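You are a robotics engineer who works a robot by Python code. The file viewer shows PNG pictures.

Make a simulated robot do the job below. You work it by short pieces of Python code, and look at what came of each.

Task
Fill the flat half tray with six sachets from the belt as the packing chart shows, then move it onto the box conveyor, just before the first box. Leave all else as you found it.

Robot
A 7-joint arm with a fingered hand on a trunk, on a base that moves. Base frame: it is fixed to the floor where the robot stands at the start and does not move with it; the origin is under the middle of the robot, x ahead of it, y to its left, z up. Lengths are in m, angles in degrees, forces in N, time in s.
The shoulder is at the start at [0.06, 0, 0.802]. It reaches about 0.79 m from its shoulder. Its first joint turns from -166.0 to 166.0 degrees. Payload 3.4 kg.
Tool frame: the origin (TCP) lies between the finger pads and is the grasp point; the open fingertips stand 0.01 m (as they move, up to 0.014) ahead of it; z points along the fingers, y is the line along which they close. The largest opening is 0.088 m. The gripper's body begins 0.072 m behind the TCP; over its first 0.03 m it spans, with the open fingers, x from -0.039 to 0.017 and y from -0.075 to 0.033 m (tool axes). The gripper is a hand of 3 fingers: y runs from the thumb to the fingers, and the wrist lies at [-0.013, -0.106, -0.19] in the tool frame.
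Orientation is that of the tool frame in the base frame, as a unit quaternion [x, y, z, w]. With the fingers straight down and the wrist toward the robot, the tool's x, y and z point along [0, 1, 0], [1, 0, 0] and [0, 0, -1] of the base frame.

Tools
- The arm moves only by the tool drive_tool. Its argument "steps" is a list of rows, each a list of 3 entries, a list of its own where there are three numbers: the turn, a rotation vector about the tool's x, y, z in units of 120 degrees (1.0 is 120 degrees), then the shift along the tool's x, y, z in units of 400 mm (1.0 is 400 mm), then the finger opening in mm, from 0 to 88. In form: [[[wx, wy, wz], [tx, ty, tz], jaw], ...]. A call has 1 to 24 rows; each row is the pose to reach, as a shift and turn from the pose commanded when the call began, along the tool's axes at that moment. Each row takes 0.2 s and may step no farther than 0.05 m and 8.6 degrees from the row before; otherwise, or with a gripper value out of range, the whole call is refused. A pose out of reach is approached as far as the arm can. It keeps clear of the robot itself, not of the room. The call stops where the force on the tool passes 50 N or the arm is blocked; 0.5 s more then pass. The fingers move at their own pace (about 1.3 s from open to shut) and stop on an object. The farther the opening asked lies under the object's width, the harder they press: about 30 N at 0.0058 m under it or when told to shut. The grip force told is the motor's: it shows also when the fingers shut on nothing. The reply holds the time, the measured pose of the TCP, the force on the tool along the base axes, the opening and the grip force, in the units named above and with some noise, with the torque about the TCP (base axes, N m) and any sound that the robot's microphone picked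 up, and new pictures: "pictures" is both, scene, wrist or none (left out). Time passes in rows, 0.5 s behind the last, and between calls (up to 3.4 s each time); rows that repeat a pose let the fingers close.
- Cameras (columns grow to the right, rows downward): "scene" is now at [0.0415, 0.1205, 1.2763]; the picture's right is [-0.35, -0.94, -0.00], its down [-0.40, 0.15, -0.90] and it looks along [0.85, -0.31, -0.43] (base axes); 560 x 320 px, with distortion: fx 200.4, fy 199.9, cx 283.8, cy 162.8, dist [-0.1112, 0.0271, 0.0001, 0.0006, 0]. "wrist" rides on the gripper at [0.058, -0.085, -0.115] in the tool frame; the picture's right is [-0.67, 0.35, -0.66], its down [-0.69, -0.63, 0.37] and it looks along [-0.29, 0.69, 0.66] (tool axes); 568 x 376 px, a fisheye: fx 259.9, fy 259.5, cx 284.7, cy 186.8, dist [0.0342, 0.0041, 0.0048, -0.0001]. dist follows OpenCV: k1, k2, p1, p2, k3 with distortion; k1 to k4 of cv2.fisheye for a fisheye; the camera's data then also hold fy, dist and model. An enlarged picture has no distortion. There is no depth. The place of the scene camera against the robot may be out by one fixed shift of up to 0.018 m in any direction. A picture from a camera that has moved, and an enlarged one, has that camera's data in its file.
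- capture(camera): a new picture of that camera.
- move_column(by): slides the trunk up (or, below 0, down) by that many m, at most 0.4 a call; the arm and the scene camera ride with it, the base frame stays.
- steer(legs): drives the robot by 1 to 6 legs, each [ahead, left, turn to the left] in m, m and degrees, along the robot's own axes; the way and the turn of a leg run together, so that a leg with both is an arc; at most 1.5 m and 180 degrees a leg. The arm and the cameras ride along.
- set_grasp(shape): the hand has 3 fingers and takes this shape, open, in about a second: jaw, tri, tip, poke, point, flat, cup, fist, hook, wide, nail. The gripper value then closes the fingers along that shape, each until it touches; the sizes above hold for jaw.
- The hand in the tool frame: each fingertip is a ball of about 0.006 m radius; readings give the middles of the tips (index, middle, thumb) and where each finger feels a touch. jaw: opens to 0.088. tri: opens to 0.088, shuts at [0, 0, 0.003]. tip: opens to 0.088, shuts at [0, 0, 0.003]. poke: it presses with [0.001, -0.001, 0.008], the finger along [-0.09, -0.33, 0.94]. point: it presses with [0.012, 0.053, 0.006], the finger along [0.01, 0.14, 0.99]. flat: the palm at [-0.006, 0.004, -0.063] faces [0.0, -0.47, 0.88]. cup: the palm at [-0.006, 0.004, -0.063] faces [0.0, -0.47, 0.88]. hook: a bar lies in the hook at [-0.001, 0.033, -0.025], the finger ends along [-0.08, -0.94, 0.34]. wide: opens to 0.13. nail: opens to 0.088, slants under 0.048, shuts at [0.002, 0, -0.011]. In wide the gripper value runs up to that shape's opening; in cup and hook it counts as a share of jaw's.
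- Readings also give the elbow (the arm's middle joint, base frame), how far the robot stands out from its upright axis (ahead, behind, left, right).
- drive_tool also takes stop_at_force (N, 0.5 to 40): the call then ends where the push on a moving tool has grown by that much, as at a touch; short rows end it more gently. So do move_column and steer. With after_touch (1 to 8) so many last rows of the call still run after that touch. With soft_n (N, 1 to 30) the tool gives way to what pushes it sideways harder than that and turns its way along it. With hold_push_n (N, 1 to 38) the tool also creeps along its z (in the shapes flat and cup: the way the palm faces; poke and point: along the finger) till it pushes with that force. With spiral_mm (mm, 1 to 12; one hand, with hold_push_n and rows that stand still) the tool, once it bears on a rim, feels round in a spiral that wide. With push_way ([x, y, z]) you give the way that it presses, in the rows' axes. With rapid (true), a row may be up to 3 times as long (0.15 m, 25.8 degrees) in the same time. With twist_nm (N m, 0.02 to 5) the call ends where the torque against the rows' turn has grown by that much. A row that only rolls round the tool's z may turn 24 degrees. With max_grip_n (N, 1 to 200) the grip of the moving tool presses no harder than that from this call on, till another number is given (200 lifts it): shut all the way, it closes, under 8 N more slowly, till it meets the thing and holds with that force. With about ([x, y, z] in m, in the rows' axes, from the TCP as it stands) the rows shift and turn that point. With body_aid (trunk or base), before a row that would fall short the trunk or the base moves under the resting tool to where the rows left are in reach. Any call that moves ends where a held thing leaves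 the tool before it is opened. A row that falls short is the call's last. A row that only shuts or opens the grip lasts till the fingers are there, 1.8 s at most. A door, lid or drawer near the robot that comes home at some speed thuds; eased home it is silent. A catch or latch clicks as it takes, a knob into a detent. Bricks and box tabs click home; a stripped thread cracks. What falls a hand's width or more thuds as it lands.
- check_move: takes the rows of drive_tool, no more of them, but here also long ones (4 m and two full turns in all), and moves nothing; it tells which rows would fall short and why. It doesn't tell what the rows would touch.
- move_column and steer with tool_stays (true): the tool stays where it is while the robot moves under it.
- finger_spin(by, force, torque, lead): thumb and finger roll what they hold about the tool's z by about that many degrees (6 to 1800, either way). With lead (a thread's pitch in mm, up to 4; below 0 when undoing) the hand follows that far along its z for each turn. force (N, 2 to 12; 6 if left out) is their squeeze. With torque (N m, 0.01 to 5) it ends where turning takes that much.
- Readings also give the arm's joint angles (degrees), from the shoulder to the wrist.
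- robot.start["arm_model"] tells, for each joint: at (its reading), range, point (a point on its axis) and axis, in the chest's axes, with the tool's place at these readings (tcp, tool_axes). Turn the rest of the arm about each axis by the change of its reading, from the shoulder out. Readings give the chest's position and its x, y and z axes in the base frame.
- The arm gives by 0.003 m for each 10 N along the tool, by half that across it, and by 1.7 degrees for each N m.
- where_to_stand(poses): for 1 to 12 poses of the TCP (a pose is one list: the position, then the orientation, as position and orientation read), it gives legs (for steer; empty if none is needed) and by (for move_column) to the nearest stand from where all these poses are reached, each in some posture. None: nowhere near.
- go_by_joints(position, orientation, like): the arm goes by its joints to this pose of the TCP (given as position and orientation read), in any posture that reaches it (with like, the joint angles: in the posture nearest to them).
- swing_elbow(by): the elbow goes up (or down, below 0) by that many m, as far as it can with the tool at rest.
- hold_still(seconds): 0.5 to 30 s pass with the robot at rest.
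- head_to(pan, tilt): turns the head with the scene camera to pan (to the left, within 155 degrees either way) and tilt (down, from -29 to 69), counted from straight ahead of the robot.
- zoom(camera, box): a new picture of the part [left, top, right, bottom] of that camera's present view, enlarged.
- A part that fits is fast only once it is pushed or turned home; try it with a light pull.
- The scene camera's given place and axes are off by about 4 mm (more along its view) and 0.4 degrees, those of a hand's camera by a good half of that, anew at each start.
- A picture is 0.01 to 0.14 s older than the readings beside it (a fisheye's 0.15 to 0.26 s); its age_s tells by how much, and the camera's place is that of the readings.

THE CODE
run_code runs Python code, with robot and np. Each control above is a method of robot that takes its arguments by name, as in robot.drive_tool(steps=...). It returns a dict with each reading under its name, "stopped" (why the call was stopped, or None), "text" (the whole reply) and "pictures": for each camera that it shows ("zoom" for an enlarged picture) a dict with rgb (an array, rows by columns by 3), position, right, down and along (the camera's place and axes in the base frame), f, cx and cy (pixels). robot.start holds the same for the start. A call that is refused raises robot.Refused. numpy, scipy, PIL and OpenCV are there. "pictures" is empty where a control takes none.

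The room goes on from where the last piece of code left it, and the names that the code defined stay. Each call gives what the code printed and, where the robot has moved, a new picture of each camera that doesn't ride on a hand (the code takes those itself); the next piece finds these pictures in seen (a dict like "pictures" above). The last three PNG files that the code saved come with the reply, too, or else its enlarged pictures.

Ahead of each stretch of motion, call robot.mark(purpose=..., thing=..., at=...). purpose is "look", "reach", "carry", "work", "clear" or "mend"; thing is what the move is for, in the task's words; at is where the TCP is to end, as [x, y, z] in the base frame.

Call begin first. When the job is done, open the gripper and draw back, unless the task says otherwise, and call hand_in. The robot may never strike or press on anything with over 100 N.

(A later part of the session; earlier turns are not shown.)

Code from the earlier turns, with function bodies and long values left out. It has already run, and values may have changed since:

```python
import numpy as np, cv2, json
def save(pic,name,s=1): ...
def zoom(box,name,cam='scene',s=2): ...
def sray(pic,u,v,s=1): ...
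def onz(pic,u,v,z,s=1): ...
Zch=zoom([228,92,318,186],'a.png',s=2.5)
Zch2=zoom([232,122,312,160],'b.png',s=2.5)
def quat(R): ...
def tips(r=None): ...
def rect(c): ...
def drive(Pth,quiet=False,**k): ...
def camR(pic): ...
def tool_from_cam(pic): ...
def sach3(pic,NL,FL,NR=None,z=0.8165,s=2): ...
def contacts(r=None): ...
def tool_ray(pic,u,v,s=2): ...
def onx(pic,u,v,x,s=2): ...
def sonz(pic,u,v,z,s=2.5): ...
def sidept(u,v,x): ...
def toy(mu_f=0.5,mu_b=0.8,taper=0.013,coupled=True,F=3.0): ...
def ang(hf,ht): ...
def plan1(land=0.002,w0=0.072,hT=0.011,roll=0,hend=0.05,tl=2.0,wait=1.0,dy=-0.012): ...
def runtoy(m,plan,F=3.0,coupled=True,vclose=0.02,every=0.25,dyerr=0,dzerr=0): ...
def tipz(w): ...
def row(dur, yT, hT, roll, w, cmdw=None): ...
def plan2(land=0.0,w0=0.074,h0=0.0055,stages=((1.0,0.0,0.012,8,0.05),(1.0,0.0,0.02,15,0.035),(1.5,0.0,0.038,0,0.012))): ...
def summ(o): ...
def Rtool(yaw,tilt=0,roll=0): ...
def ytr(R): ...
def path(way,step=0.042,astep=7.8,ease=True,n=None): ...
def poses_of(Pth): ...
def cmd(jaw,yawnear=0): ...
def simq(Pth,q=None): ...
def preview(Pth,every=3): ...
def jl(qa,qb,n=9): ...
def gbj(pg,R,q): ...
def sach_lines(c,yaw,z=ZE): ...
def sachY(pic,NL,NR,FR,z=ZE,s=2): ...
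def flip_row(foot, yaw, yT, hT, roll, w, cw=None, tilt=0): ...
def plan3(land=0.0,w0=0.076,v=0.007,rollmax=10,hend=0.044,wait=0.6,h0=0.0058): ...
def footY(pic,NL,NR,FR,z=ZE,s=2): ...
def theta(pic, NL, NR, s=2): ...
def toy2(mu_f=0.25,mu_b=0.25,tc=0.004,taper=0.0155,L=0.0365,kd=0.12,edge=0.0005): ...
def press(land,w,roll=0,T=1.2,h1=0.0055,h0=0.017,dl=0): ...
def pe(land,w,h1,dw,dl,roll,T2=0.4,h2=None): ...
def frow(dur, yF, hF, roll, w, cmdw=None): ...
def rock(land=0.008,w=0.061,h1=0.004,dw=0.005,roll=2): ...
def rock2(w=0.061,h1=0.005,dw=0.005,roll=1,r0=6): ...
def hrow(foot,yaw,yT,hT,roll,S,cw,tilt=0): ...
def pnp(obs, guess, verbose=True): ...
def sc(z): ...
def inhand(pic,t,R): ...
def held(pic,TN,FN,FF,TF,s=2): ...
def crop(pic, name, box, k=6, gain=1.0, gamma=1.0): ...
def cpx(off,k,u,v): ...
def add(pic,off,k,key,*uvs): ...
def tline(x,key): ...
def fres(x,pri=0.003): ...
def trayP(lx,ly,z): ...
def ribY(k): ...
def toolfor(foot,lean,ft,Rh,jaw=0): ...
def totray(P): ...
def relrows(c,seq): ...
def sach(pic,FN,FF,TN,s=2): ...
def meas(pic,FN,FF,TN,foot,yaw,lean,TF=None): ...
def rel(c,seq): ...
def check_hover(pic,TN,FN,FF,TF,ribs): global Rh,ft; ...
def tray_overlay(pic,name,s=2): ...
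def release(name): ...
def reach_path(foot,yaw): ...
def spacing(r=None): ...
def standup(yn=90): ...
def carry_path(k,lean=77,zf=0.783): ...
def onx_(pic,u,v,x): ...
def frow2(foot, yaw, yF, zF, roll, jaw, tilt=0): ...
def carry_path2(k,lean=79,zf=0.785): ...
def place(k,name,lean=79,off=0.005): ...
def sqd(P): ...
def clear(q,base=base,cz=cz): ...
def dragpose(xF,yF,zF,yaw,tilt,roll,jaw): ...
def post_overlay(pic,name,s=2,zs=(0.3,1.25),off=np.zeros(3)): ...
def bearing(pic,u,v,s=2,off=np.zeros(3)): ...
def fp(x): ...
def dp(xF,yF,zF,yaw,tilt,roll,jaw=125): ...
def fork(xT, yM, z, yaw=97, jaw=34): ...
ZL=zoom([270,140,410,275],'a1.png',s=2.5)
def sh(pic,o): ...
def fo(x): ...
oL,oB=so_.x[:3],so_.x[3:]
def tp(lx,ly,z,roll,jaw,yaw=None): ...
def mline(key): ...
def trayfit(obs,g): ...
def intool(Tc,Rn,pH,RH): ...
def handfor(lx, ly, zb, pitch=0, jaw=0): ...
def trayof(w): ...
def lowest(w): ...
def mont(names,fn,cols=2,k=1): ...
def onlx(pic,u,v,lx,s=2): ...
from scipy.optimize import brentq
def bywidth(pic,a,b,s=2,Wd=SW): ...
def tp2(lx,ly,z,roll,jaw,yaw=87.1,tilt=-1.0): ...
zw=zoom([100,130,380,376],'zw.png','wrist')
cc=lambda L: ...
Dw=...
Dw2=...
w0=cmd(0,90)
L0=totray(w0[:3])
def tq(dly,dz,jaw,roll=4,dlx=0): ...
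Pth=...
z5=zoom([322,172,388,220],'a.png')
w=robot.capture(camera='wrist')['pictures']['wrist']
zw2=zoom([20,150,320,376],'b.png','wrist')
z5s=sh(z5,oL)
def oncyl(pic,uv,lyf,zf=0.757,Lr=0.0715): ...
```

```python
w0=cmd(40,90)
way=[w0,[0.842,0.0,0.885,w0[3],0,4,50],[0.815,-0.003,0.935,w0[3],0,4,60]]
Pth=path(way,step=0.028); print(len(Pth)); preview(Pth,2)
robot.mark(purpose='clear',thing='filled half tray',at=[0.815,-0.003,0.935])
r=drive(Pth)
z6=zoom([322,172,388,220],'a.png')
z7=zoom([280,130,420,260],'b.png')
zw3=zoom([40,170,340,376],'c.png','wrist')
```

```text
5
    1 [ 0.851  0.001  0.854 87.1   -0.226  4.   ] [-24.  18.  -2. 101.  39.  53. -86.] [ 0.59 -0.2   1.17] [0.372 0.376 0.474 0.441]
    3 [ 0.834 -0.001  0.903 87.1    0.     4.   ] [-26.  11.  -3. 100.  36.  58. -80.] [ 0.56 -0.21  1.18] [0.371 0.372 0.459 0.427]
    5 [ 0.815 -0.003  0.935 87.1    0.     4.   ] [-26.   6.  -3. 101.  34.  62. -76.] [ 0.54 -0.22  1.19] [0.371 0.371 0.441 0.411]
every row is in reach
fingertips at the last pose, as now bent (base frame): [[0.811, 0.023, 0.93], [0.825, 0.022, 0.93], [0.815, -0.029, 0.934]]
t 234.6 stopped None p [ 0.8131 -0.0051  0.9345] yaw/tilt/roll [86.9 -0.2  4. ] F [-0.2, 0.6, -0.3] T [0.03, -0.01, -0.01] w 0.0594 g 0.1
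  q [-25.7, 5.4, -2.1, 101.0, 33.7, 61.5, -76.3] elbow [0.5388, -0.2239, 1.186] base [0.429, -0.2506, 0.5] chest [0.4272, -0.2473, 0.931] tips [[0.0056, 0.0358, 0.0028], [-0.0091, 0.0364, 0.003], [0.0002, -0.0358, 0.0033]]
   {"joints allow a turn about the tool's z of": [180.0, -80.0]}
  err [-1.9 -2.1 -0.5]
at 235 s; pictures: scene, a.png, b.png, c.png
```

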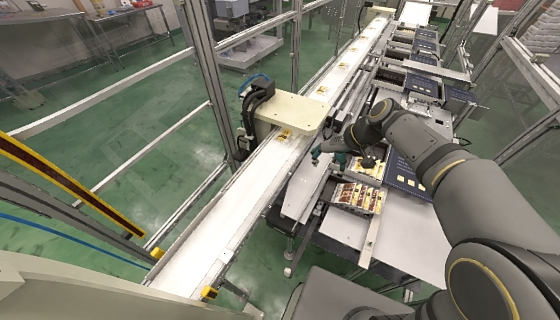

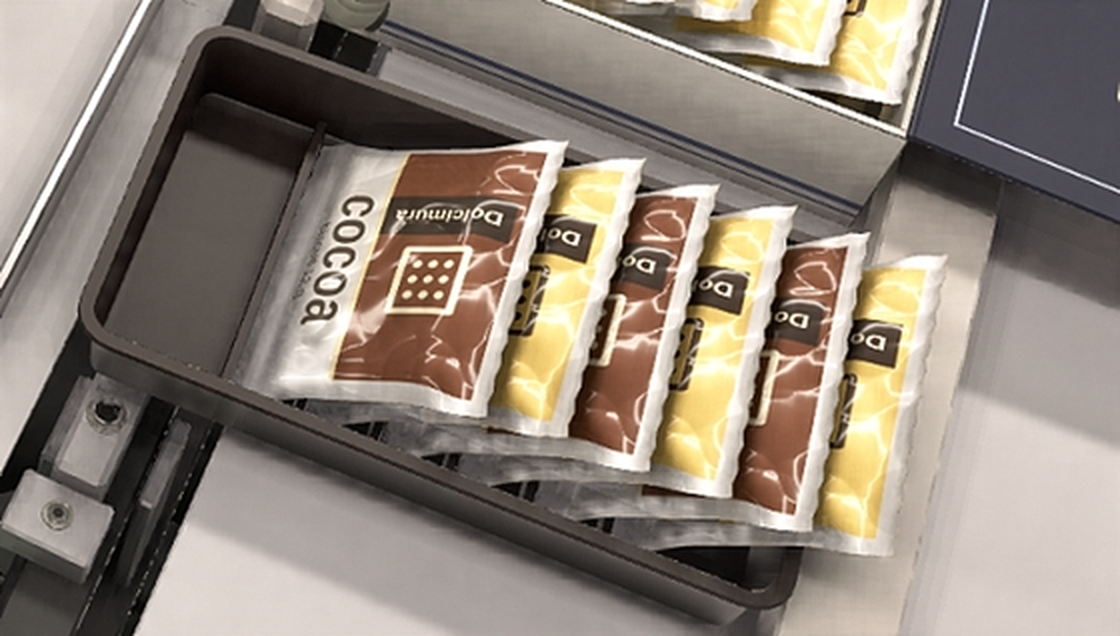

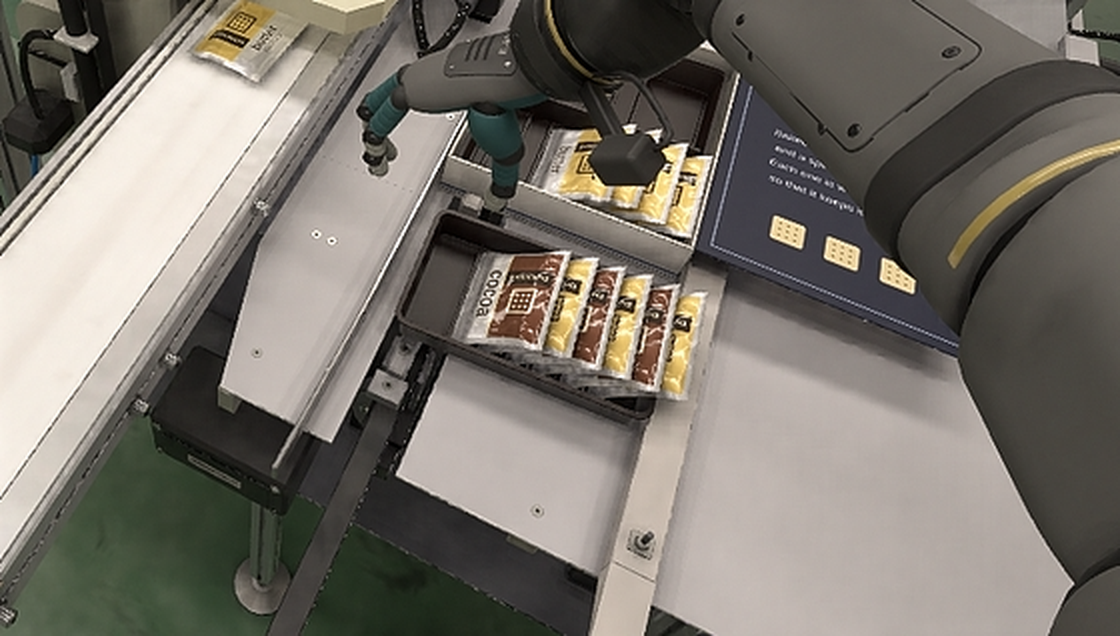

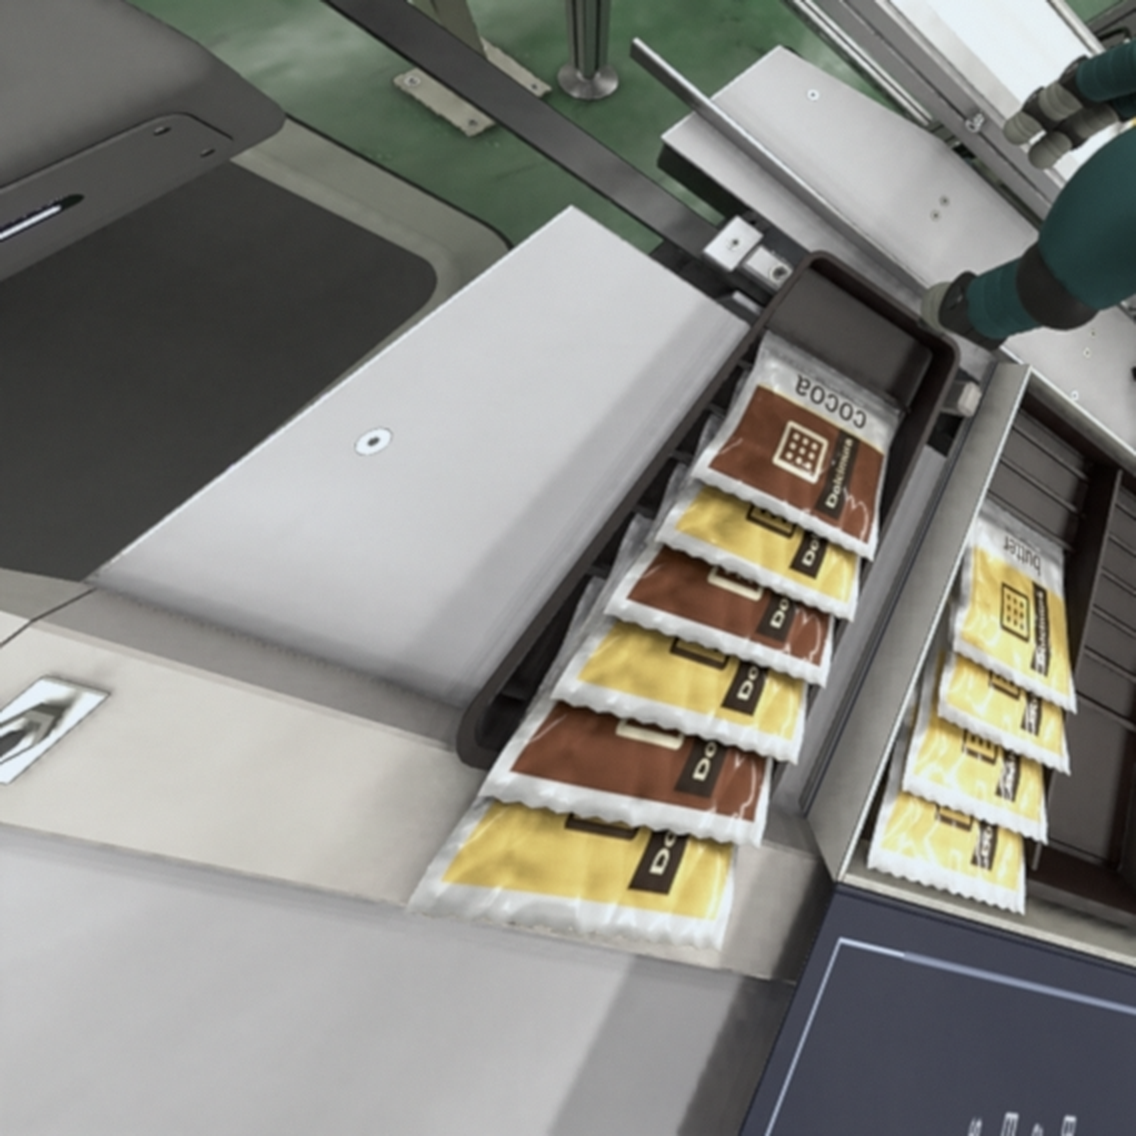

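```python
for k,(a,b) in {6:((691,475),(872,561)),5:((655,541),(851,620)),4:((604,612),(823,687)),3:((551,696),(796,764)),2:((478,797),(759,846)),1:((406,908),(721,948))}.items():
    A,B=bywidth(zw3,a,b); m=(A+B)/2; foot=0.2555-0.0503+0.0202*(k-1)-0.002
    print(k,A,B,'lean %.1f'%np.degrees(np.arctan2(m[2]-0.757,foot-m[1])),'len %.4f'%np.hypot(m[2]-0.757,foot-m[1]))
for k,(a,b) in {4:((950,650),(1076,712)),3:((937,716),(1069,774)),2:((901,790),(1046,843)),1:((867,866),(1025,912))}.items(): print('box',k,bywidth(zw3,a,b))
z6s=sh(z6,oL)
Ds={'No':[(130,354),(450,492),(720,601)],'Lo':[(87,290),(180,65)],'Fo':[(260,34),(400,88),(520,135)],'Ro':[(799,560)],'Li':[(103,295),(197,68)],'Ni':[(140,345),(450,478),(720,586)]}
print('rim corners',[totray(onz(z6s,*uv,0.777,2)).round(3) for uv in ((76,332),(205,14),(783,618))])
print('box front foot',[totray(onz(z6s,*uv,0.753,2)).round(3) for uv in ((400,40),(600,125),(852,222))])
save(Zch,'a.png',2)
zz=zoom([130,280,230,370],'b.png','wrist')
```

```text
6 [0.0257 0.2403 0.7959] [0.1188 0.2442 0.7959] lean 32.1 len 0.0732
5 [0.0302 0.2199 0.7936] [0.1233 0.2243 0.7936] lean 30.6 len 0.0719
4 [0.0293 0.2005 0.797 ] [0.1224 0.2047 0.797 ] lean 33.2 len 0.0731
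3 [0.0303 0.1819 0.8008] [0.1235 0.1859 0.8008] lean 36.3 len 0.0740
2 [0.0299 0.1621 0.8016] [0.123  0.1674 0.8016] lean 37.3 len 0.0737
1 [0.0307 0.1453 0.8046] [0.1238 0.149  0.8046] lean 40.3 len 0.0735
box 4 (array([0.1733, 0.2312, 0.803 ]), array([0.2665, 0.2323, 0.803 ]))
box 3 (array([0.181 , 0.2109, 0.8003]), array([0.2742, 0.2115, 0.8003]))
box 2 (array([0.1769, 0.1884, 0.7987]), array([0.2701, 0.189 , 0.7987]))
box 1 (array([0.1747, 0.1684, 0.7972]), array([0.2679, 0.1691, 0.7972]))
rim corners [array([0.011, 0.339, 0.777]), array([0.128, 0.346, 0.777]), array([0.02 , 0.155, 0.777])]
box front foot [array([0.166, 0.293, 0.753]), array([0.164, 0.232, 0.753]), array([0.166, 0.159, 0.753])]
at 235 s; pictures: a.png, b.png
```

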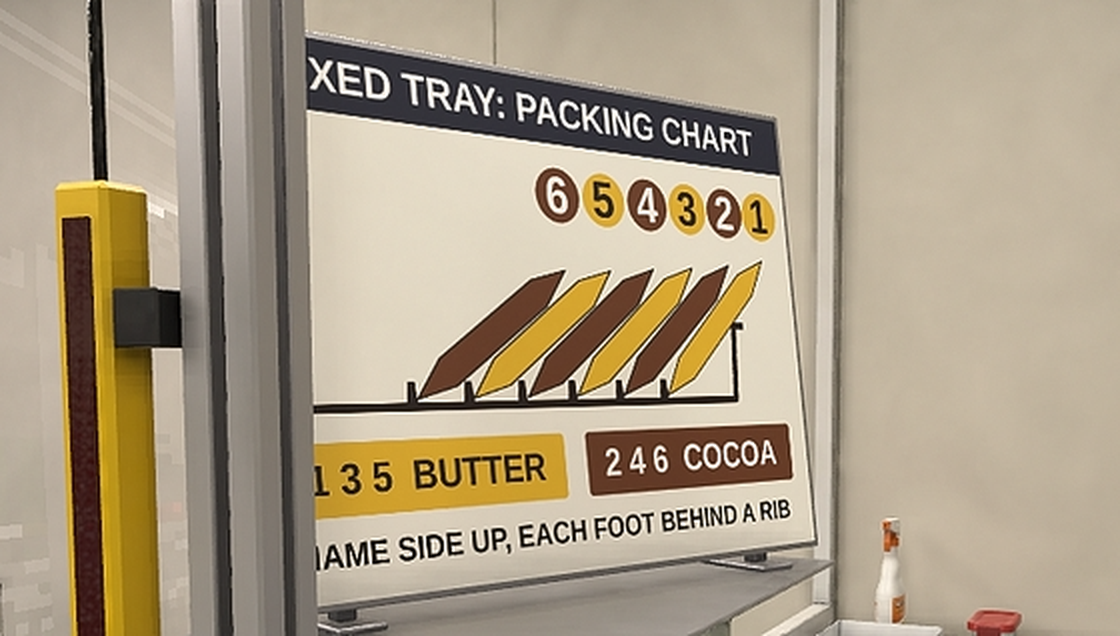

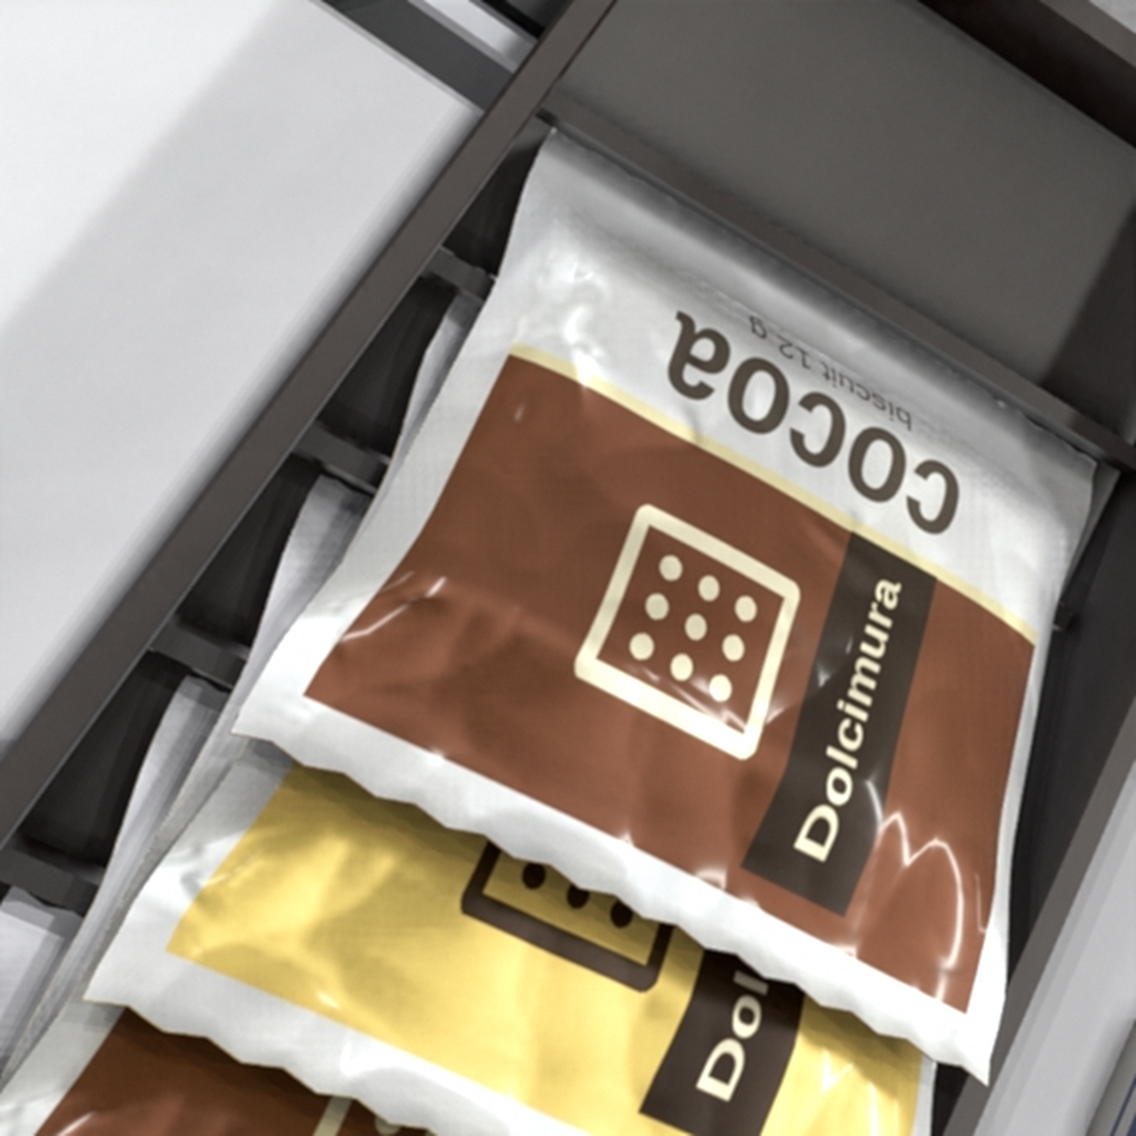

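```python
def pl(pic,a,b):
    o,d1=sray(pic,*a,2); o,d2=sray(pic,*b,2); n=np.cross(d1,d2); return n/np.linalg.norm(n)
h=np.cross(pl(Zch,(305,31),(777,119)),pl(Zch,(315,606),(817,543))); h/=np.linalg.norm(h)
v=np.cross(pl(Zch,(777,119),(817,543)),h); v/=np.linalg.norm(v); n=np.cross(h,v); print(h,v)
def cp(uv):
    o,d=sray(Zch2,*uv,2); P=d/abs(d@n); return np.array([P@h,P@v])
for k,(a,b) in {6:((274,453),(583,183)),5:((394,451),(678,185)),3:((608,446),(849,180)),1:((800,443),(993,166))}.items():
    d=cp(b)-cp(a); print(k,np.degrees(np.arctan2(abs(d[1]),abs(d[0]))).round(1),np.linalg.norm(d)/np.linalg.norm(cp((262,456))-cp((383,454))))
ZLs=sh(ZL,oL)
print(bywidth(ZLs,(955,560),(964,424)),bywidth(ZLs,(822,527),(838,405)))
crop(ZL,'a.png',[370,170,560,318],6)
```

```text
[0.4776 0.8785 0.0066] [ 0.1232 -0.0744  0.9896]
6 34.6 3.5826482278329745
5 35.5 3.563636571799962
3 37.9 3.5672170942450587
1 42.9 3.5328560986916226
(array([-0.0447, -0.007 ,  0.7958]), array([ 0.0485, -0.0079,  0.7958])) (array([-0.038 ,  0.0466,  0.7449]), array([0.0552, 0.0478, 0.7449]))
at 235 s; pictures: a.png
```

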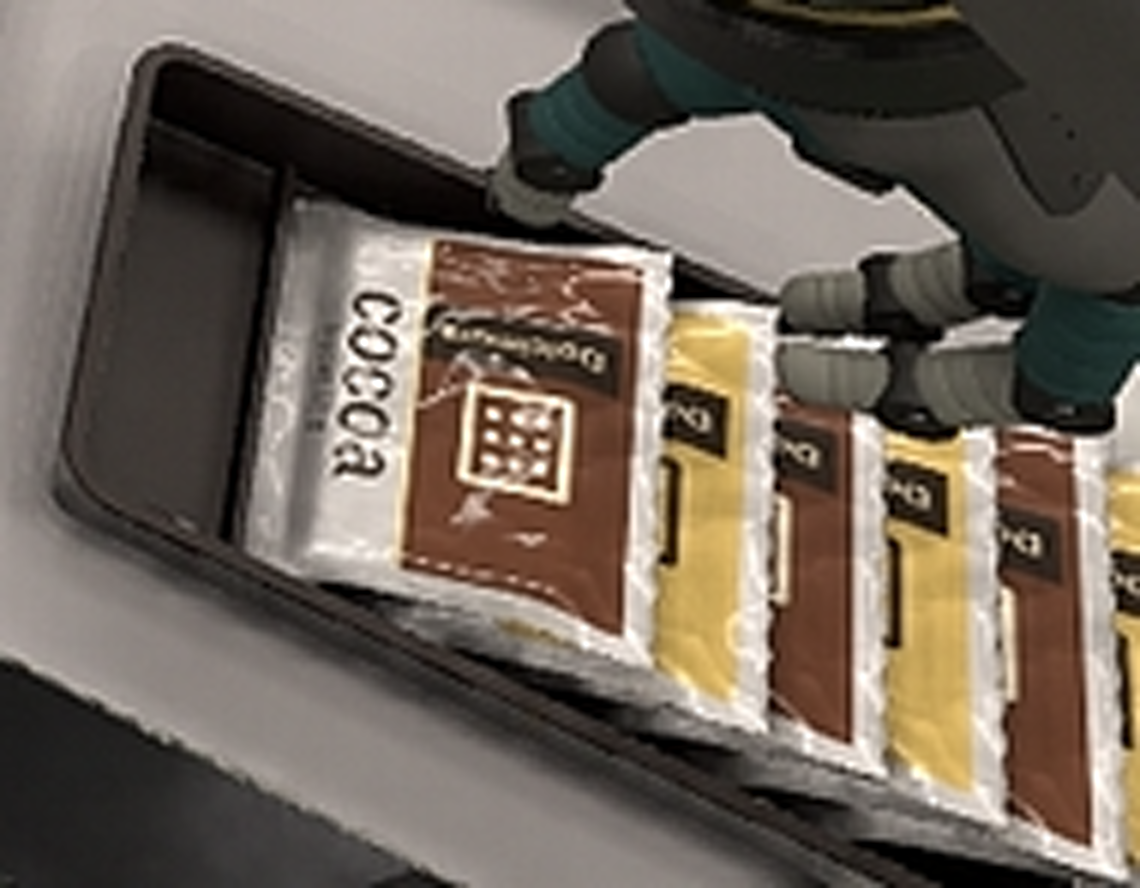

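Request:
hand_in()

```text
Handed in.
```

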